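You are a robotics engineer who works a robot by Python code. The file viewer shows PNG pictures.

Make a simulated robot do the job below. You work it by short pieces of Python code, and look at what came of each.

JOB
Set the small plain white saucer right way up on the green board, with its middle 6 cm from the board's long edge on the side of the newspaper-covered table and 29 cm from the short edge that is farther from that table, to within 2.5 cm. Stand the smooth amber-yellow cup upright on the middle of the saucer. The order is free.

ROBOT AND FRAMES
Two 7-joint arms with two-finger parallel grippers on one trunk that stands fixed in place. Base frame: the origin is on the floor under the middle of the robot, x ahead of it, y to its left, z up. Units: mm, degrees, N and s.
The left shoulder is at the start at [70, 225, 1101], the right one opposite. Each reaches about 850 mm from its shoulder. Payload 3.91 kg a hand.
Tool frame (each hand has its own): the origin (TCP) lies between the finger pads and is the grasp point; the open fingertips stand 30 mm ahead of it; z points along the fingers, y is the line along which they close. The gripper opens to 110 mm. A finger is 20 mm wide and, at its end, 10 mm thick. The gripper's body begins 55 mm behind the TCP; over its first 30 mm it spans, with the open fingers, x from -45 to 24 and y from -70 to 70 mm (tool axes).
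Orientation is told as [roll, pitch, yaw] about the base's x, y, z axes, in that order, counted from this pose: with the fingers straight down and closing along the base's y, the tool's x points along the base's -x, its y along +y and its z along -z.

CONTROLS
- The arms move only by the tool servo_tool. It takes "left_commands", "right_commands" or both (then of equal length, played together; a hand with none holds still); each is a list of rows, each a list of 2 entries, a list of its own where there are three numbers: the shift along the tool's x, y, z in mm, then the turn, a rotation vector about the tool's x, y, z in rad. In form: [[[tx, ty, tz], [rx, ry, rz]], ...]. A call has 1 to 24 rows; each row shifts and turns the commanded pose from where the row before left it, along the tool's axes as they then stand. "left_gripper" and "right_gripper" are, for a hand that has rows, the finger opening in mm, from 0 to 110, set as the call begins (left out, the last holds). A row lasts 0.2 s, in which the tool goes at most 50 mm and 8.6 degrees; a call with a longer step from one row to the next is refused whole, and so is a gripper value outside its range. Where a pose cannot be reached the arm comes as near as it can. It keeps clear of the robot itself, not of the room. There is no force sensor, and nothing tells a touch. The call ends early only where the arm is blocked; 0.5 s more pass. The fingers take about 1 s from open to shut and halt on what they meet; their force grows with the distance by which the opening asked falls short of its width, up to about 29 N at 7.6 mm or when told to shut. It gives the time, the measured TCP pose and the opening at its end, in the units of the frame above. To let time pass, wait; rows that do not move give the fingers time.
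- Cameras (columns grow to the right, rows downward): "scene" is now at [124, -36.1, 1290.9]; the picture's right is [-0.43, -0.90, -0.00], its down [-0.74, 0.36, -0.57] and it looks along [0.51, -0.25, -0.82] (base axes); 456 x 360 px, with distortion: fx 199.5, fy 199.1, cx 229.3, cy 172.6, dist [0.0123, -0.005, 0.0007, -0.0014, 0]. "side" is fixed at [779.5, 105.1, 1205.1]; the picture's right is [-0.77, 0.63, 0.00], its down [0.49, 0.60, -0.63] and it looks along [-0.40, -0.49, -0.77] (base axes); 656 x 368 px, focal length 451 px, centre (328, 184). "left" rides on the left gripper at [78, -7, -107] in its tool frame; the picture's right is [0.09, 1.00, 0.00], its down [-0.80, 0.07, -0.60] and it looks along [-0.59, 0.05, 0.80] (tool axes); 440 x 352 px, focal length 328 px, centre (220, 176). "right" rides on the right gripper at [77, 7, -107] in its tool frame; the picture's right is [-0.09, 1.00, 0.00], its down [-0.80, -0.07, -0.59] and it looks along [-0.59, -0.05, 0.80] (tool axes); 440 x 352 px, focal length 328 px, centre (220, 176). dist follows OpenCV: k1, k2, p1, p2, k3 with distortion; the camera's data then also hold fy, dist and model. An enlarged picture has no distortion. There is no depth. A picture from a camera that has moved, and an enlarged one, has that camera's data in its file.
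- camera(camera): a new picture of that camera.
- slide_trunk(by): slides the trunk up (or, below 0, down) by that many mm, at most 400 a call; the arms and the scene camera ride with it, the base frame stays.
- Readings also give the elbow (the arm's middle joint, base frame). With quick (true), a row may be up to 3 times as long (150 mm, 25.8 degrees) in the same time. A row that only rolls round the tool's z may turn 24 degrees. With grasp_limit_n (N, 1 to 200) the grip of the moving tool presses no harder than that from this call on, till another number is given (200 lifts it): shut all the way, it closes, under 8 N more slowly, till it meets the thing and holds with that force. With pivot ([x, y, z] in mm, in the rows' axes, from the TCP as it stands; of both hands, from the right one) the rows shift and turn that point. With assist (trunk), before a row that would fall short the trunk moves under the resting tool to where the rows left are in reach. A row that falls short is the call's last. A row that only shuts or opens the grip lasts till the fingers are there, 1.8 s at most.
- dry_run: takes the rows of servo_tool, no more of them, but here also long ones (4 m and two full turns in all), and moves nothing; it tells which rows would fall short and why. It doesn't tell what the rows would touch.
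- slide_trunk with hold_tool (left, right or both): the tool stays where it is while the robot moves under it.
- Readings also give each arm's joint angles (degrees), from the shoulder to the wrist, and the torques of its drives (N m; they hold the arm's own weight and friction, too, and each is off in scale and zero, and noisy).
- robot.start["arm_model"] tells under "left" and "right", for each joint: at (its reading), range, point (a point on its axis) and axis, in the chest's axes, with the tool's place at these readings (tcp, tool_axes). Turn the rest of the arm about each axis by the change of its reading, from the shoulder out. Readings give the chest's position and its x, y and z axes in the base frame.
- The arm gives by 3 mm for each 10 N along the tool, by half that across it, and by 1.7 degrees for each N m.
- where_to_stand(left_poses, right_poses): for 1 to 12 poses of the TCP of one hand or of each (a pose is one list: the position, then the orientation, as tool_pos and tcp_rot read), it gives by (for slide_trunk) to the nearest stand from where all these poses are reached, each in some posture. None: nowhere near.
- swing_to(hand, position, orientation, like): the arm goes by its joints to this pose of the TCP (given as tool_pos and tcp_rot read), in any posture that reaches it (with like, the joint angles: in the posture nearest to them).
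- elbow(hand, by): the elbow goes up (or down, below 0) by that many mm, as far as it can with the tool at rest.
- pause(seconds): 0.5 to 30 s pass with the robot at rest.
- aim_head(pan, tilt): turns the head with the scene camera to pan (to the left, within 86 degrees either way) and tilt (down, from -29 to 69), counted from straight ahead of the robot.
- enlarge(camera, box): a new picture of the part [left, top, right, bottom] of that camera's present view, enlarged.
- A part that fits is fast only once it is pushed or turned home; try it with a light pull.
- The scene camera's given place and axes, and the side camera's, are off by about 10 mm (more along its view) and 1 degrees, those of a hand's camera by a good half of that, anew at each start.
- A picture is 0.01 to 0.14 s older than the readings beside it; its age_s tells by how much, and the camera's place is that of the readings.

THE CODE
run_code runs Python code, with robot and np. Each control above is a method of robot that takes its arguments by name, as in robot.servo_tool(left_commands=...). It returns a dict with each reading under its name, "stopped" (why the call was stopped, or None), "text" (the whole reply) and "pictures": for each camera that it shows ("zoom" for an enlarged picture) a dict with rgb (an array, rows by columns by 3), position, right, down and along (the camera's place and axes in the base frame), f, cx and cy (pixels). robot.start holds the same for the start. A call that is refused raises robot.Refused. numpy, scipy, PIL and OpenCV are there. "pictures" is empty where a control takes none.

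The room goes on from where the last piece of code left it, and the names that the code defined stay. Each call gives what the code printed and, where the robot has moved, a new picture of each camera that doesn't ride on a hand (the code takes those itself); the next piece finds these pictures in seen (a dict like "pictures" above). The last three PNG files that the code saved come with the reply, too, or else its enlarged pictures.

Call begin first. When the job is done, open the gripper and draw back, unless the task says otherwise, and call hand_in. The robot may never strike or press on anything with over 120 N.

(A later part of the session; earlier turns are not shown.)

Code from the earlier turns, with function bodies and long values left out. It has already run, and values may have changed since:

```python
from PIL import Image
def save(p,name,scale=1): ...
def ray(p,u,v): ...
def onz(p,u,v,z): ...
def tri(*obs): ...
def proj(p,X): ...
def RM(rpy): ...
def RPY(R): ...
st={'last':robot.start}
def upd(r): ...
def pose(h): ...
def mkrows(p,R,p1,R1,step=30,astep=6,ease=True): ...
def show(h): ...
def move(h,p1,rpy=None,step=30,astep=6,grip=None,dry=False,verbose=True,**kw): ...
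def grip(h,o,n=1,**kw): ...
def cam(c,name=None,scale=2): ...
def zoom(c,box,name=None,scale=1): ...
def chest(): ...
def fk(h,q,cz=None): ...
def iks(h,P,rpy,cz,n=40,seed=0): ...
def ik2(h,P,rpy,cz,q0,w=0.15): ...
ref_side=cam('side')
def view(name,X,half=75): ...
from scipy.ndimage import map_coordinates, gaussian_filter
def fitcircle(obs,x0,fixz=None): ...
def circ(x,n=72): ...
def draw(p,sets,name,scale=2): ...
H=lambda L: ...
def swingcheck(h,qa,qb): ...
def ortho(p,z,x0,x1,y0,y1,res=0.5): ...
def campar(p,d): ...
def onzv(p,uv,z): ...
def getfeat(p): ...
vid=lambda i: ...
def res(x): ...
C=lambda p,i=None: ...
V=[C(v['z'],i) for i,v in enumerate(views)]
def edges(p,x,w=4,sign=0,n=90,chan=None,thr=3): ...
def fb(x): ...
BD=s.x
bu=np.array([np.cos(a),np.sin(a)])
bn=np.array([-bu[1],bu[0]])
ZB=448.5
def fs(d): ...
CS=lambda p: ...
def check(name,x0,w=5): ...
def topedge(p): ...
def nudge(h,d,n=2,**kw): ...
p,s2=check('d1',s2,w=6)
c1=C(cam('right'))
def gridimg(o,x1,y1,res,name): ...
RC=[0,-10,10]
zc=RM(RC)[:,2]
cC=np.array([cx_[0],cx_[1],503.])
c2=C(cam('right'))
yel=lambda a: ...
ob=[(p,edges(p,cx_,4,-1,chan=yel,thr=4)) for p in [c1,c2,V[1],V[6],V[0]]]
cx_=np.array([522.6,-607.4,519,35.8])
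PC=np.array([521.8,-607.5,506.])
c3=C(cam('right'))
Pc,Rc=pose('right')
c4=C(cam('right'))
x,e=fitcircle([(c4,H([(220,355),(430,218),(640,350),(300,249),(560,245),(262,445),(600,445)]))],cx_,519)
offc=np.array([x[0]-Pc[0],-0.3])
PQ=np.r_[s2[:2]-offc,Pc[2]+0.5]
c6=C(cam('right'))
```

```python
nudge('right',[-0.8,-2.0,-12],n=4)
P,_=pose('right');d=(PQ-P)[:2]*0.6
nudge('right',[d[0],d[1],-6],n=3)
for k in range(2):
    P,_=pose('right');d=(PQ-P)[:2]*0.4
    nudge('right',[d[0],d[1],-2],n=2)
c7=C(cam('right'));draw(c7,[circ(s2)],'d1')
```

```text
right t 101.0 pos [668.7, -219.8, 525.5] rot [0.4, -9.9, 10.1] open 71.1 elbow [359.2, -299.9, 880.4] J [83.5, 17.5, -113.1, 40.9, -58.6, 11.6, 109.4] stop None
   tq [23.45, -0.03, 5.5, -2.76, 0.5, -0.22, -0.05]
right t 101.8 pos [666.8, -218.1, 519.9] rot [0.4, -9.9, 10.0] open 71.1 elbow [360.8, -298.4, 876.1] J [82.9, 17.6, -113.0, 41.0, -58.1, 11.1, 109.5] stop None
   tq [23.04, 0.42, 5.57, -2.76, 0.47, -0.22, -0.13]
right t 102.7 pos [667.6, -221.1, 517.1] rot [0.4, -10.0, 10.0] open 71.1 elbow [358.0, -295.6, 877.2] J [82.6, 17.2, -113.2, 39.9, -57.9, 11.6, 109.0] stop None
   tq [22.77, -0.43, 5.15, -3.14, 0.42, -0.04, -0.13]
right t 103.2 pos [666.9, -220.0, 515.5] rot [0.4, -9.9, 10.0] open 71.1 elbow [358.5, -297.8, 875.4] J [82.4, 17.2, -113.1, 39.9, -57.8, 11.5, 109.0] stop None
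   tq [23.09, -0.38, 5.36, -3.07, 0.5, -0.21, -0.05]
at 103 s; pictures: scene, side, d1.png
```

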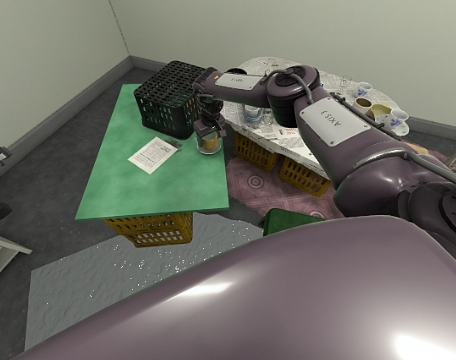

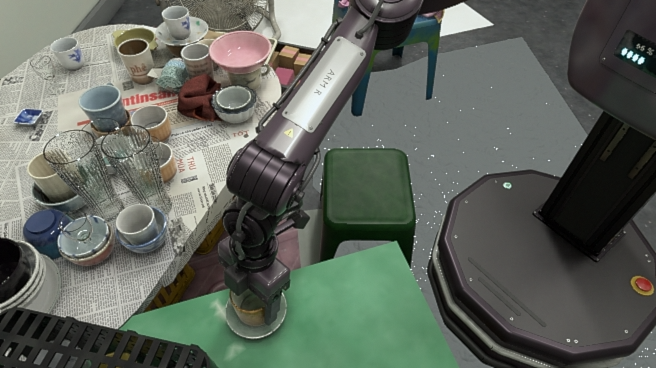

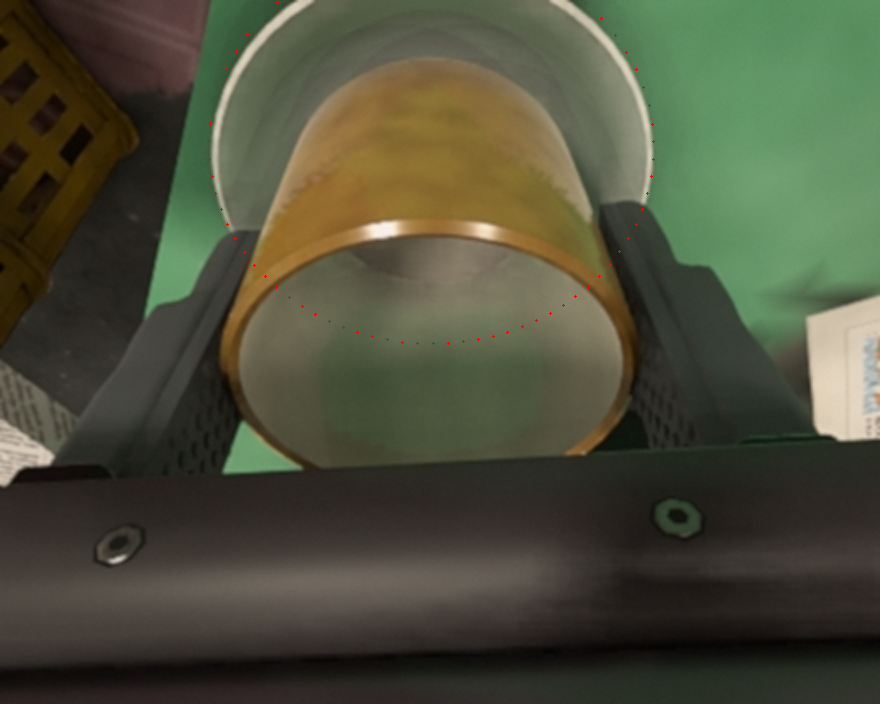

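```python
for k in range(7):
    r=nudge('right',[0.3 if k<3 else 0,0,-1.5],n=2)
    if r['right_joint torques'][0]<20.6 or r['right_tool_pos'][2]<507.5: break
c8=C(cam('right'));draw(c8,[circ(s2)],'d1')
```

```text
right t 103.9 pos [667.3, -220.2, 512.1] rot [0.4, -9.9, 10.1] open 71.1 elbow [358.1, -294.5, 873.2] J [82.2, 16.8, -113.2, 39.3, -57.6, 11.6, 108.9] stop None
   tq [22.87, 0.4, 5.55, -2.73, 0.51, -0.2, -0.06]
right t 104.8 pos [667.1, -220.4, 511.4] rot [0.4, -9.9, 10.2] open 71.1 elbow [359.4, -295.1, 871.0] J [82.0, 16.6, -113.3, 38.9, -57.5, 11.6, 108.9] stop None
   tq [22.87, 0.06, 5.48, -2.63, 0.48, -0.15, -0.04]
right t 105.2 pos [669.0, -219.2, 511.6] rot [0.4, -9.9, 10.1] open 71.1 elbow [360.2, -292.2, 870.4] J [81.8, 16.2, -113.3, 38.2, -57.5, 11.9, 108.7] stop None
   tq [21.4, -0.49, 4.59, -2.95, 0.48, -0.19, -0.11]
right t 105.7 pos [668.8, -219.2, 511.5] rot [0.4, -10.0, 10.1] open 71.1 elbow [356.9, -291.9, 869.7] J [81.8, 16.3, -113.3, 38.4, -57.4, 11.7, 108.8] stop None
   tq [20.3, 0.02, 4.33, -2.74, 0.1, -0.06, -0.13]
at 106 s; pictures: scene, side, d1.png
```

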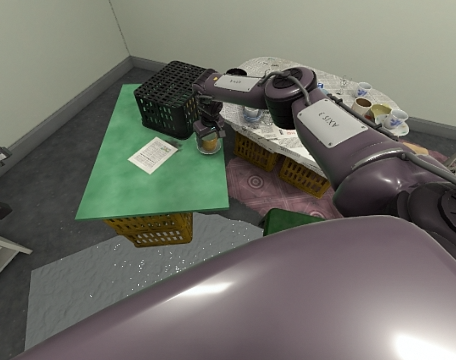

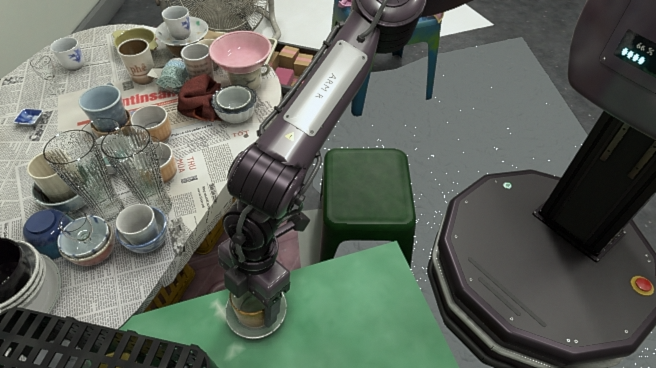

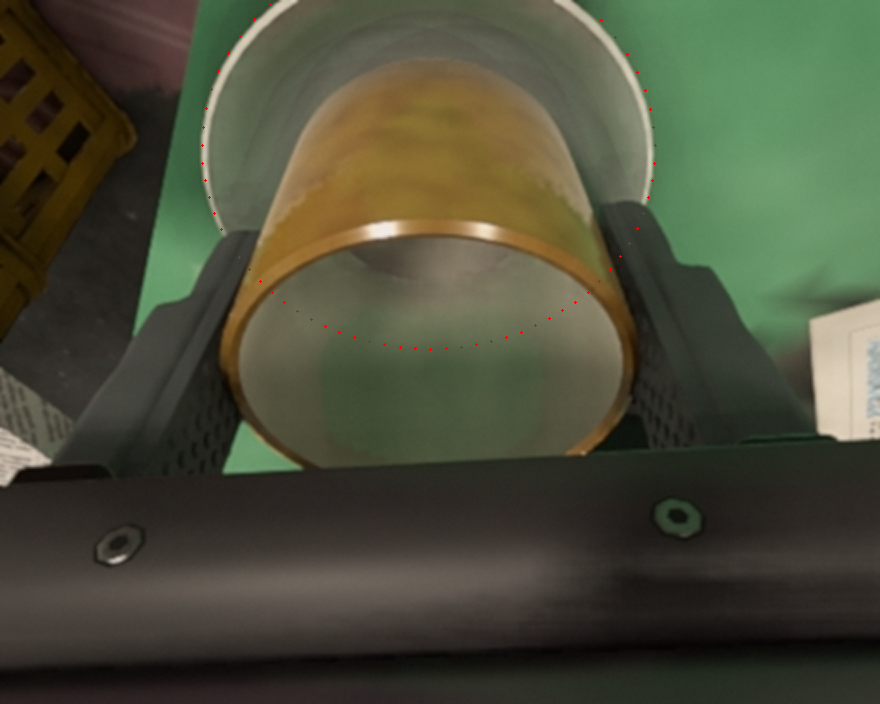

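```python
grip('right',98)
P,R=pose('right')
move('right',P-60*zc,None,step=10)
move('right',[630,-225,640],[0,0,0],step=20,grip=110)
f1=C(cam('right'))
move('right',[520,-290,620],[0,-15,25],dry=True)
move('right',[520,-290,620],[0,-15,25],step=25)
f2=C(cam('right'))
cf=np.array([s2[0]+1,s2[1],524,35.8])
ob=[(p,edges(p,cf,4,-1,chan=yel,thr=4)) for p in [f1,f2]]
cf,e=fitcircle(ob,cf);print('cup rim',cf,e,[len(o[1]) for o in ob])
red=lambda a:a[...,2]+a[...,0]-a[...,1]
ob=[(p,edges(p,s2,4,-1,chan=red,thr=12)) for p in [f1,f2]]
sf,e=fitcircle(ob,s2);print('saucer',sf,e,[len(o[1]) for o in ob])
print('from short edge',(sf[:2]-BD[:2])@bu,'from long edge',(sf[:2]-BD[:2])@bn,'cup offset',cf[:2]-sf[:2])
ed=np.array([np.r_[BD[:2]+t*bu,ZB] for t in range(0,480,8)])
draw(f1,[circ(sf),circ(cf),ed],'d1');draw(f2,[circ(sf),circ(cf),ed],'d2')
```

```text
right t 106.7 pos [668.2, -220.4, 509.0] rot [0.4, -9.9, 10.2] open 98.1 elbow [358.7, -293.7, 870.9] J [81.7, 16.4, -113.3, 38.5, -57.3, 11.6, 108.8] stop None
right t 108.6 pos [656.8, -223.0, 568.4] rot [0.4, -10.0, 10.1] open 98.1 elbow [350.0, -327.9, 909.8] J [89.2, 23.5, -111.8, 52.4, -62.1, 9.2, 112.7] stop None
right t 110.3 pos [630.9, -223.5, 640.3] rot [-0.3, 0.3, -0.3] open 110.3 elbow [358.6, -305.5, 954.2] J [98.9, 19.1, -118.2, 50.4, -75.7, 22.3, 122.2] stop None
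every row is in reach
right t 112.4 pos [519.8, -289.2, 619.2] rot [-0.4, -15.2, 25.4] open 110.3 elbow [231.6, -478.3, 956.6] J [105.9, 60.0, -120.1, 102.3, -57.8, -0.3, 106.0] stop None
cup rim [ 666.56 -219.34  526.35   36.18] 0.9787834828197169 [88, 90]
saucer [ 666.42 -220.24  468.23   51.19] 1.2421313884890155 [62, 70]
from short edge 287.5217117295283 from long edge 58.25564107515764 cup offset [0.14 0.9 ]
at 112 s; pictures: scene, side, d1.png, d2.png
```

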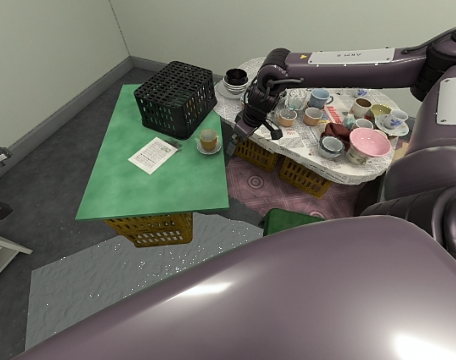

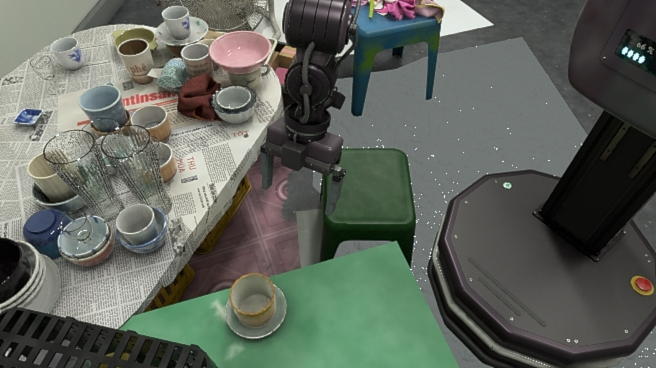

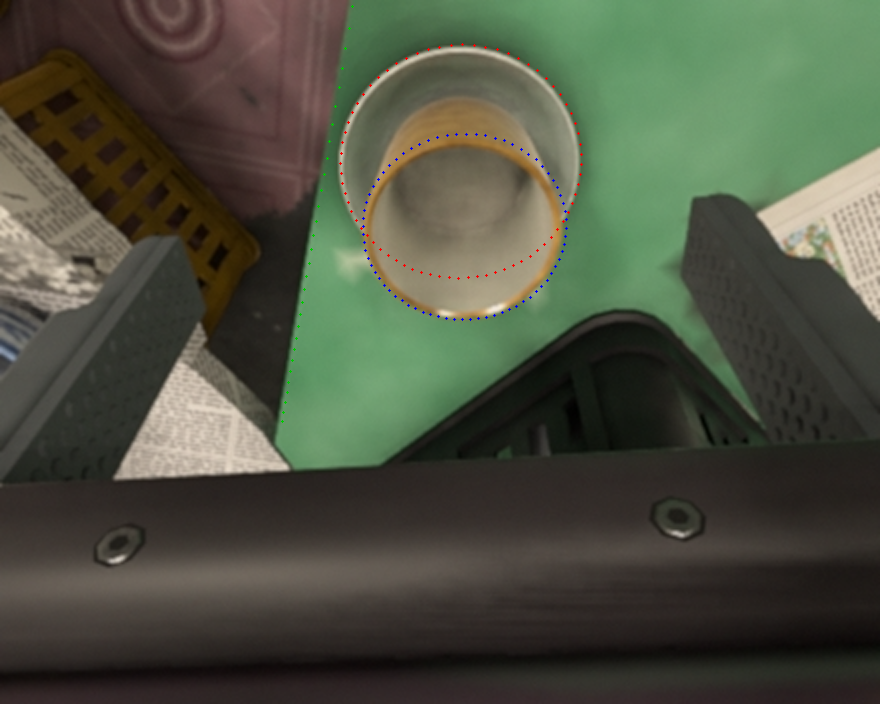

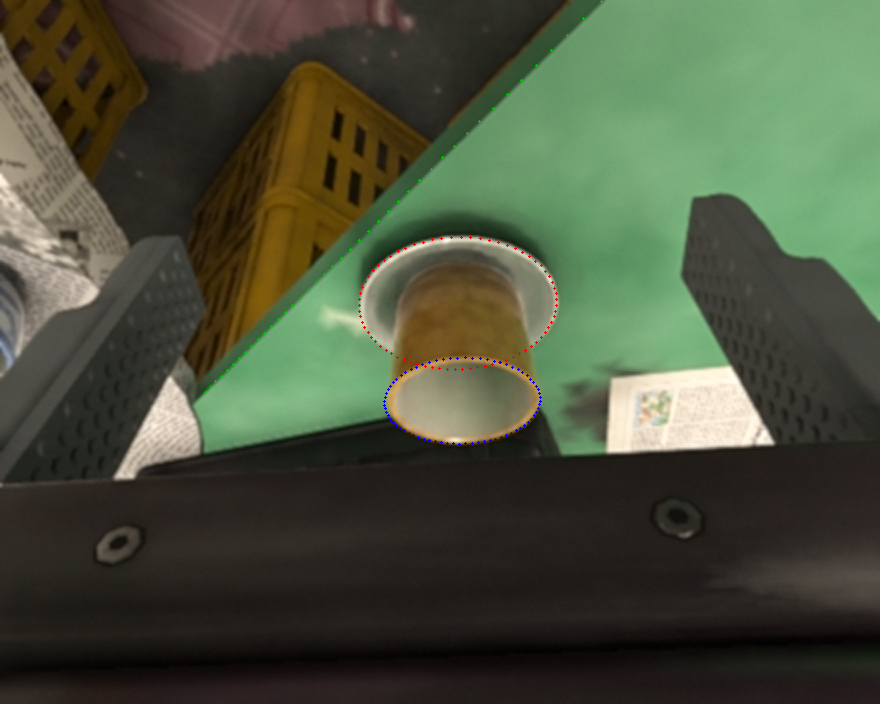

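```python
move('right',[430,-340,620],[0,-10,10],step=25)
r=upd(robot.slide_trunk(by=180));show('right')
upd(robot.pause(seconds=2))
e1=cam('side');e2=cam('scene')
def nrm(p):
    a=gaussian_filter(p['rgb'].astype(float),(1,1,0));return a/np.median(a,axis=(0,1))*110
df=np.clip(np.abs(nrm(e1)-nrm(ref_side))*3,0,255).astype(np.uint8)
Image.fromarray(np.vstack([np.hstack([ref_side['rgb'],e1['rgb']]),np.hstack([df,df*0])])).save('cmp.png')
zf=zoom('scene',[95,70,395,250],'zf',2)
```

```text
right t 114.0 pos [431.4, -338.8, 619.7] rot [0.4, -10.1, 9.7] open 110.3 elbow [159.6, -513.3, 936.4] J [108.3, 76.0, -119.0, 115.6, -68.9, -5.4, 118.0] stop None
right t 116.8 pos [431.6, -339.1, 799.4] rot [0.4, -10.0, 9.8] open 110.3 elbow [157.8, -507.5, 1123.8] J [110.7, 75.6, -121.9, 115.6, -68.2, -5.0, 118.2] stop None
at 119 s; pictures: scene, side, cmp.png, zf.png
```

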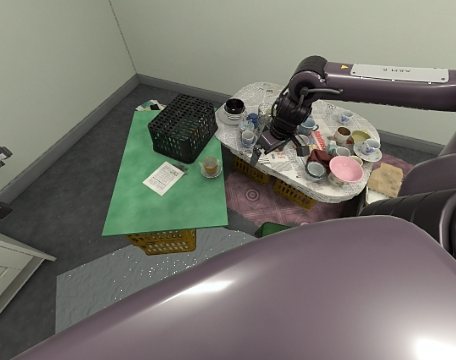

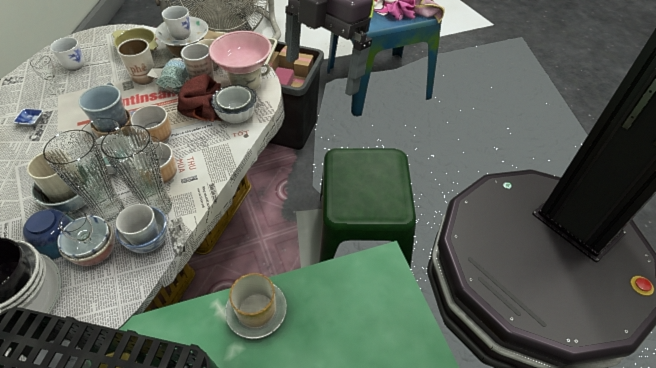

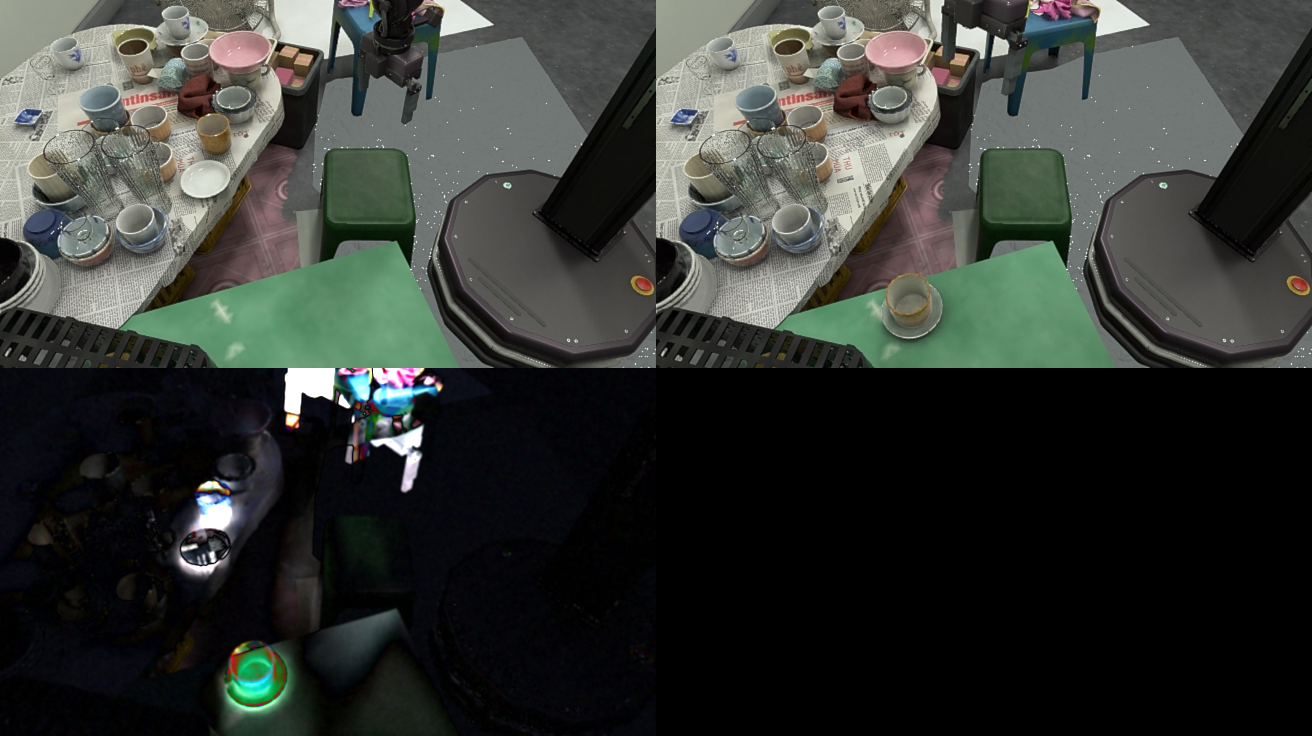

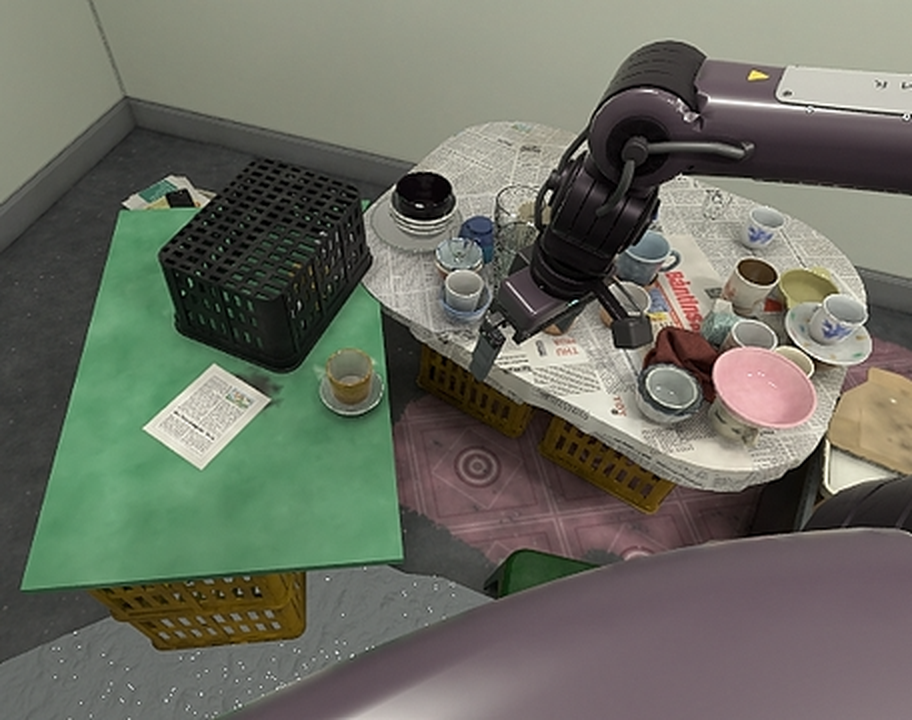

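Request:
hand_in()

```text
Handed in.
```

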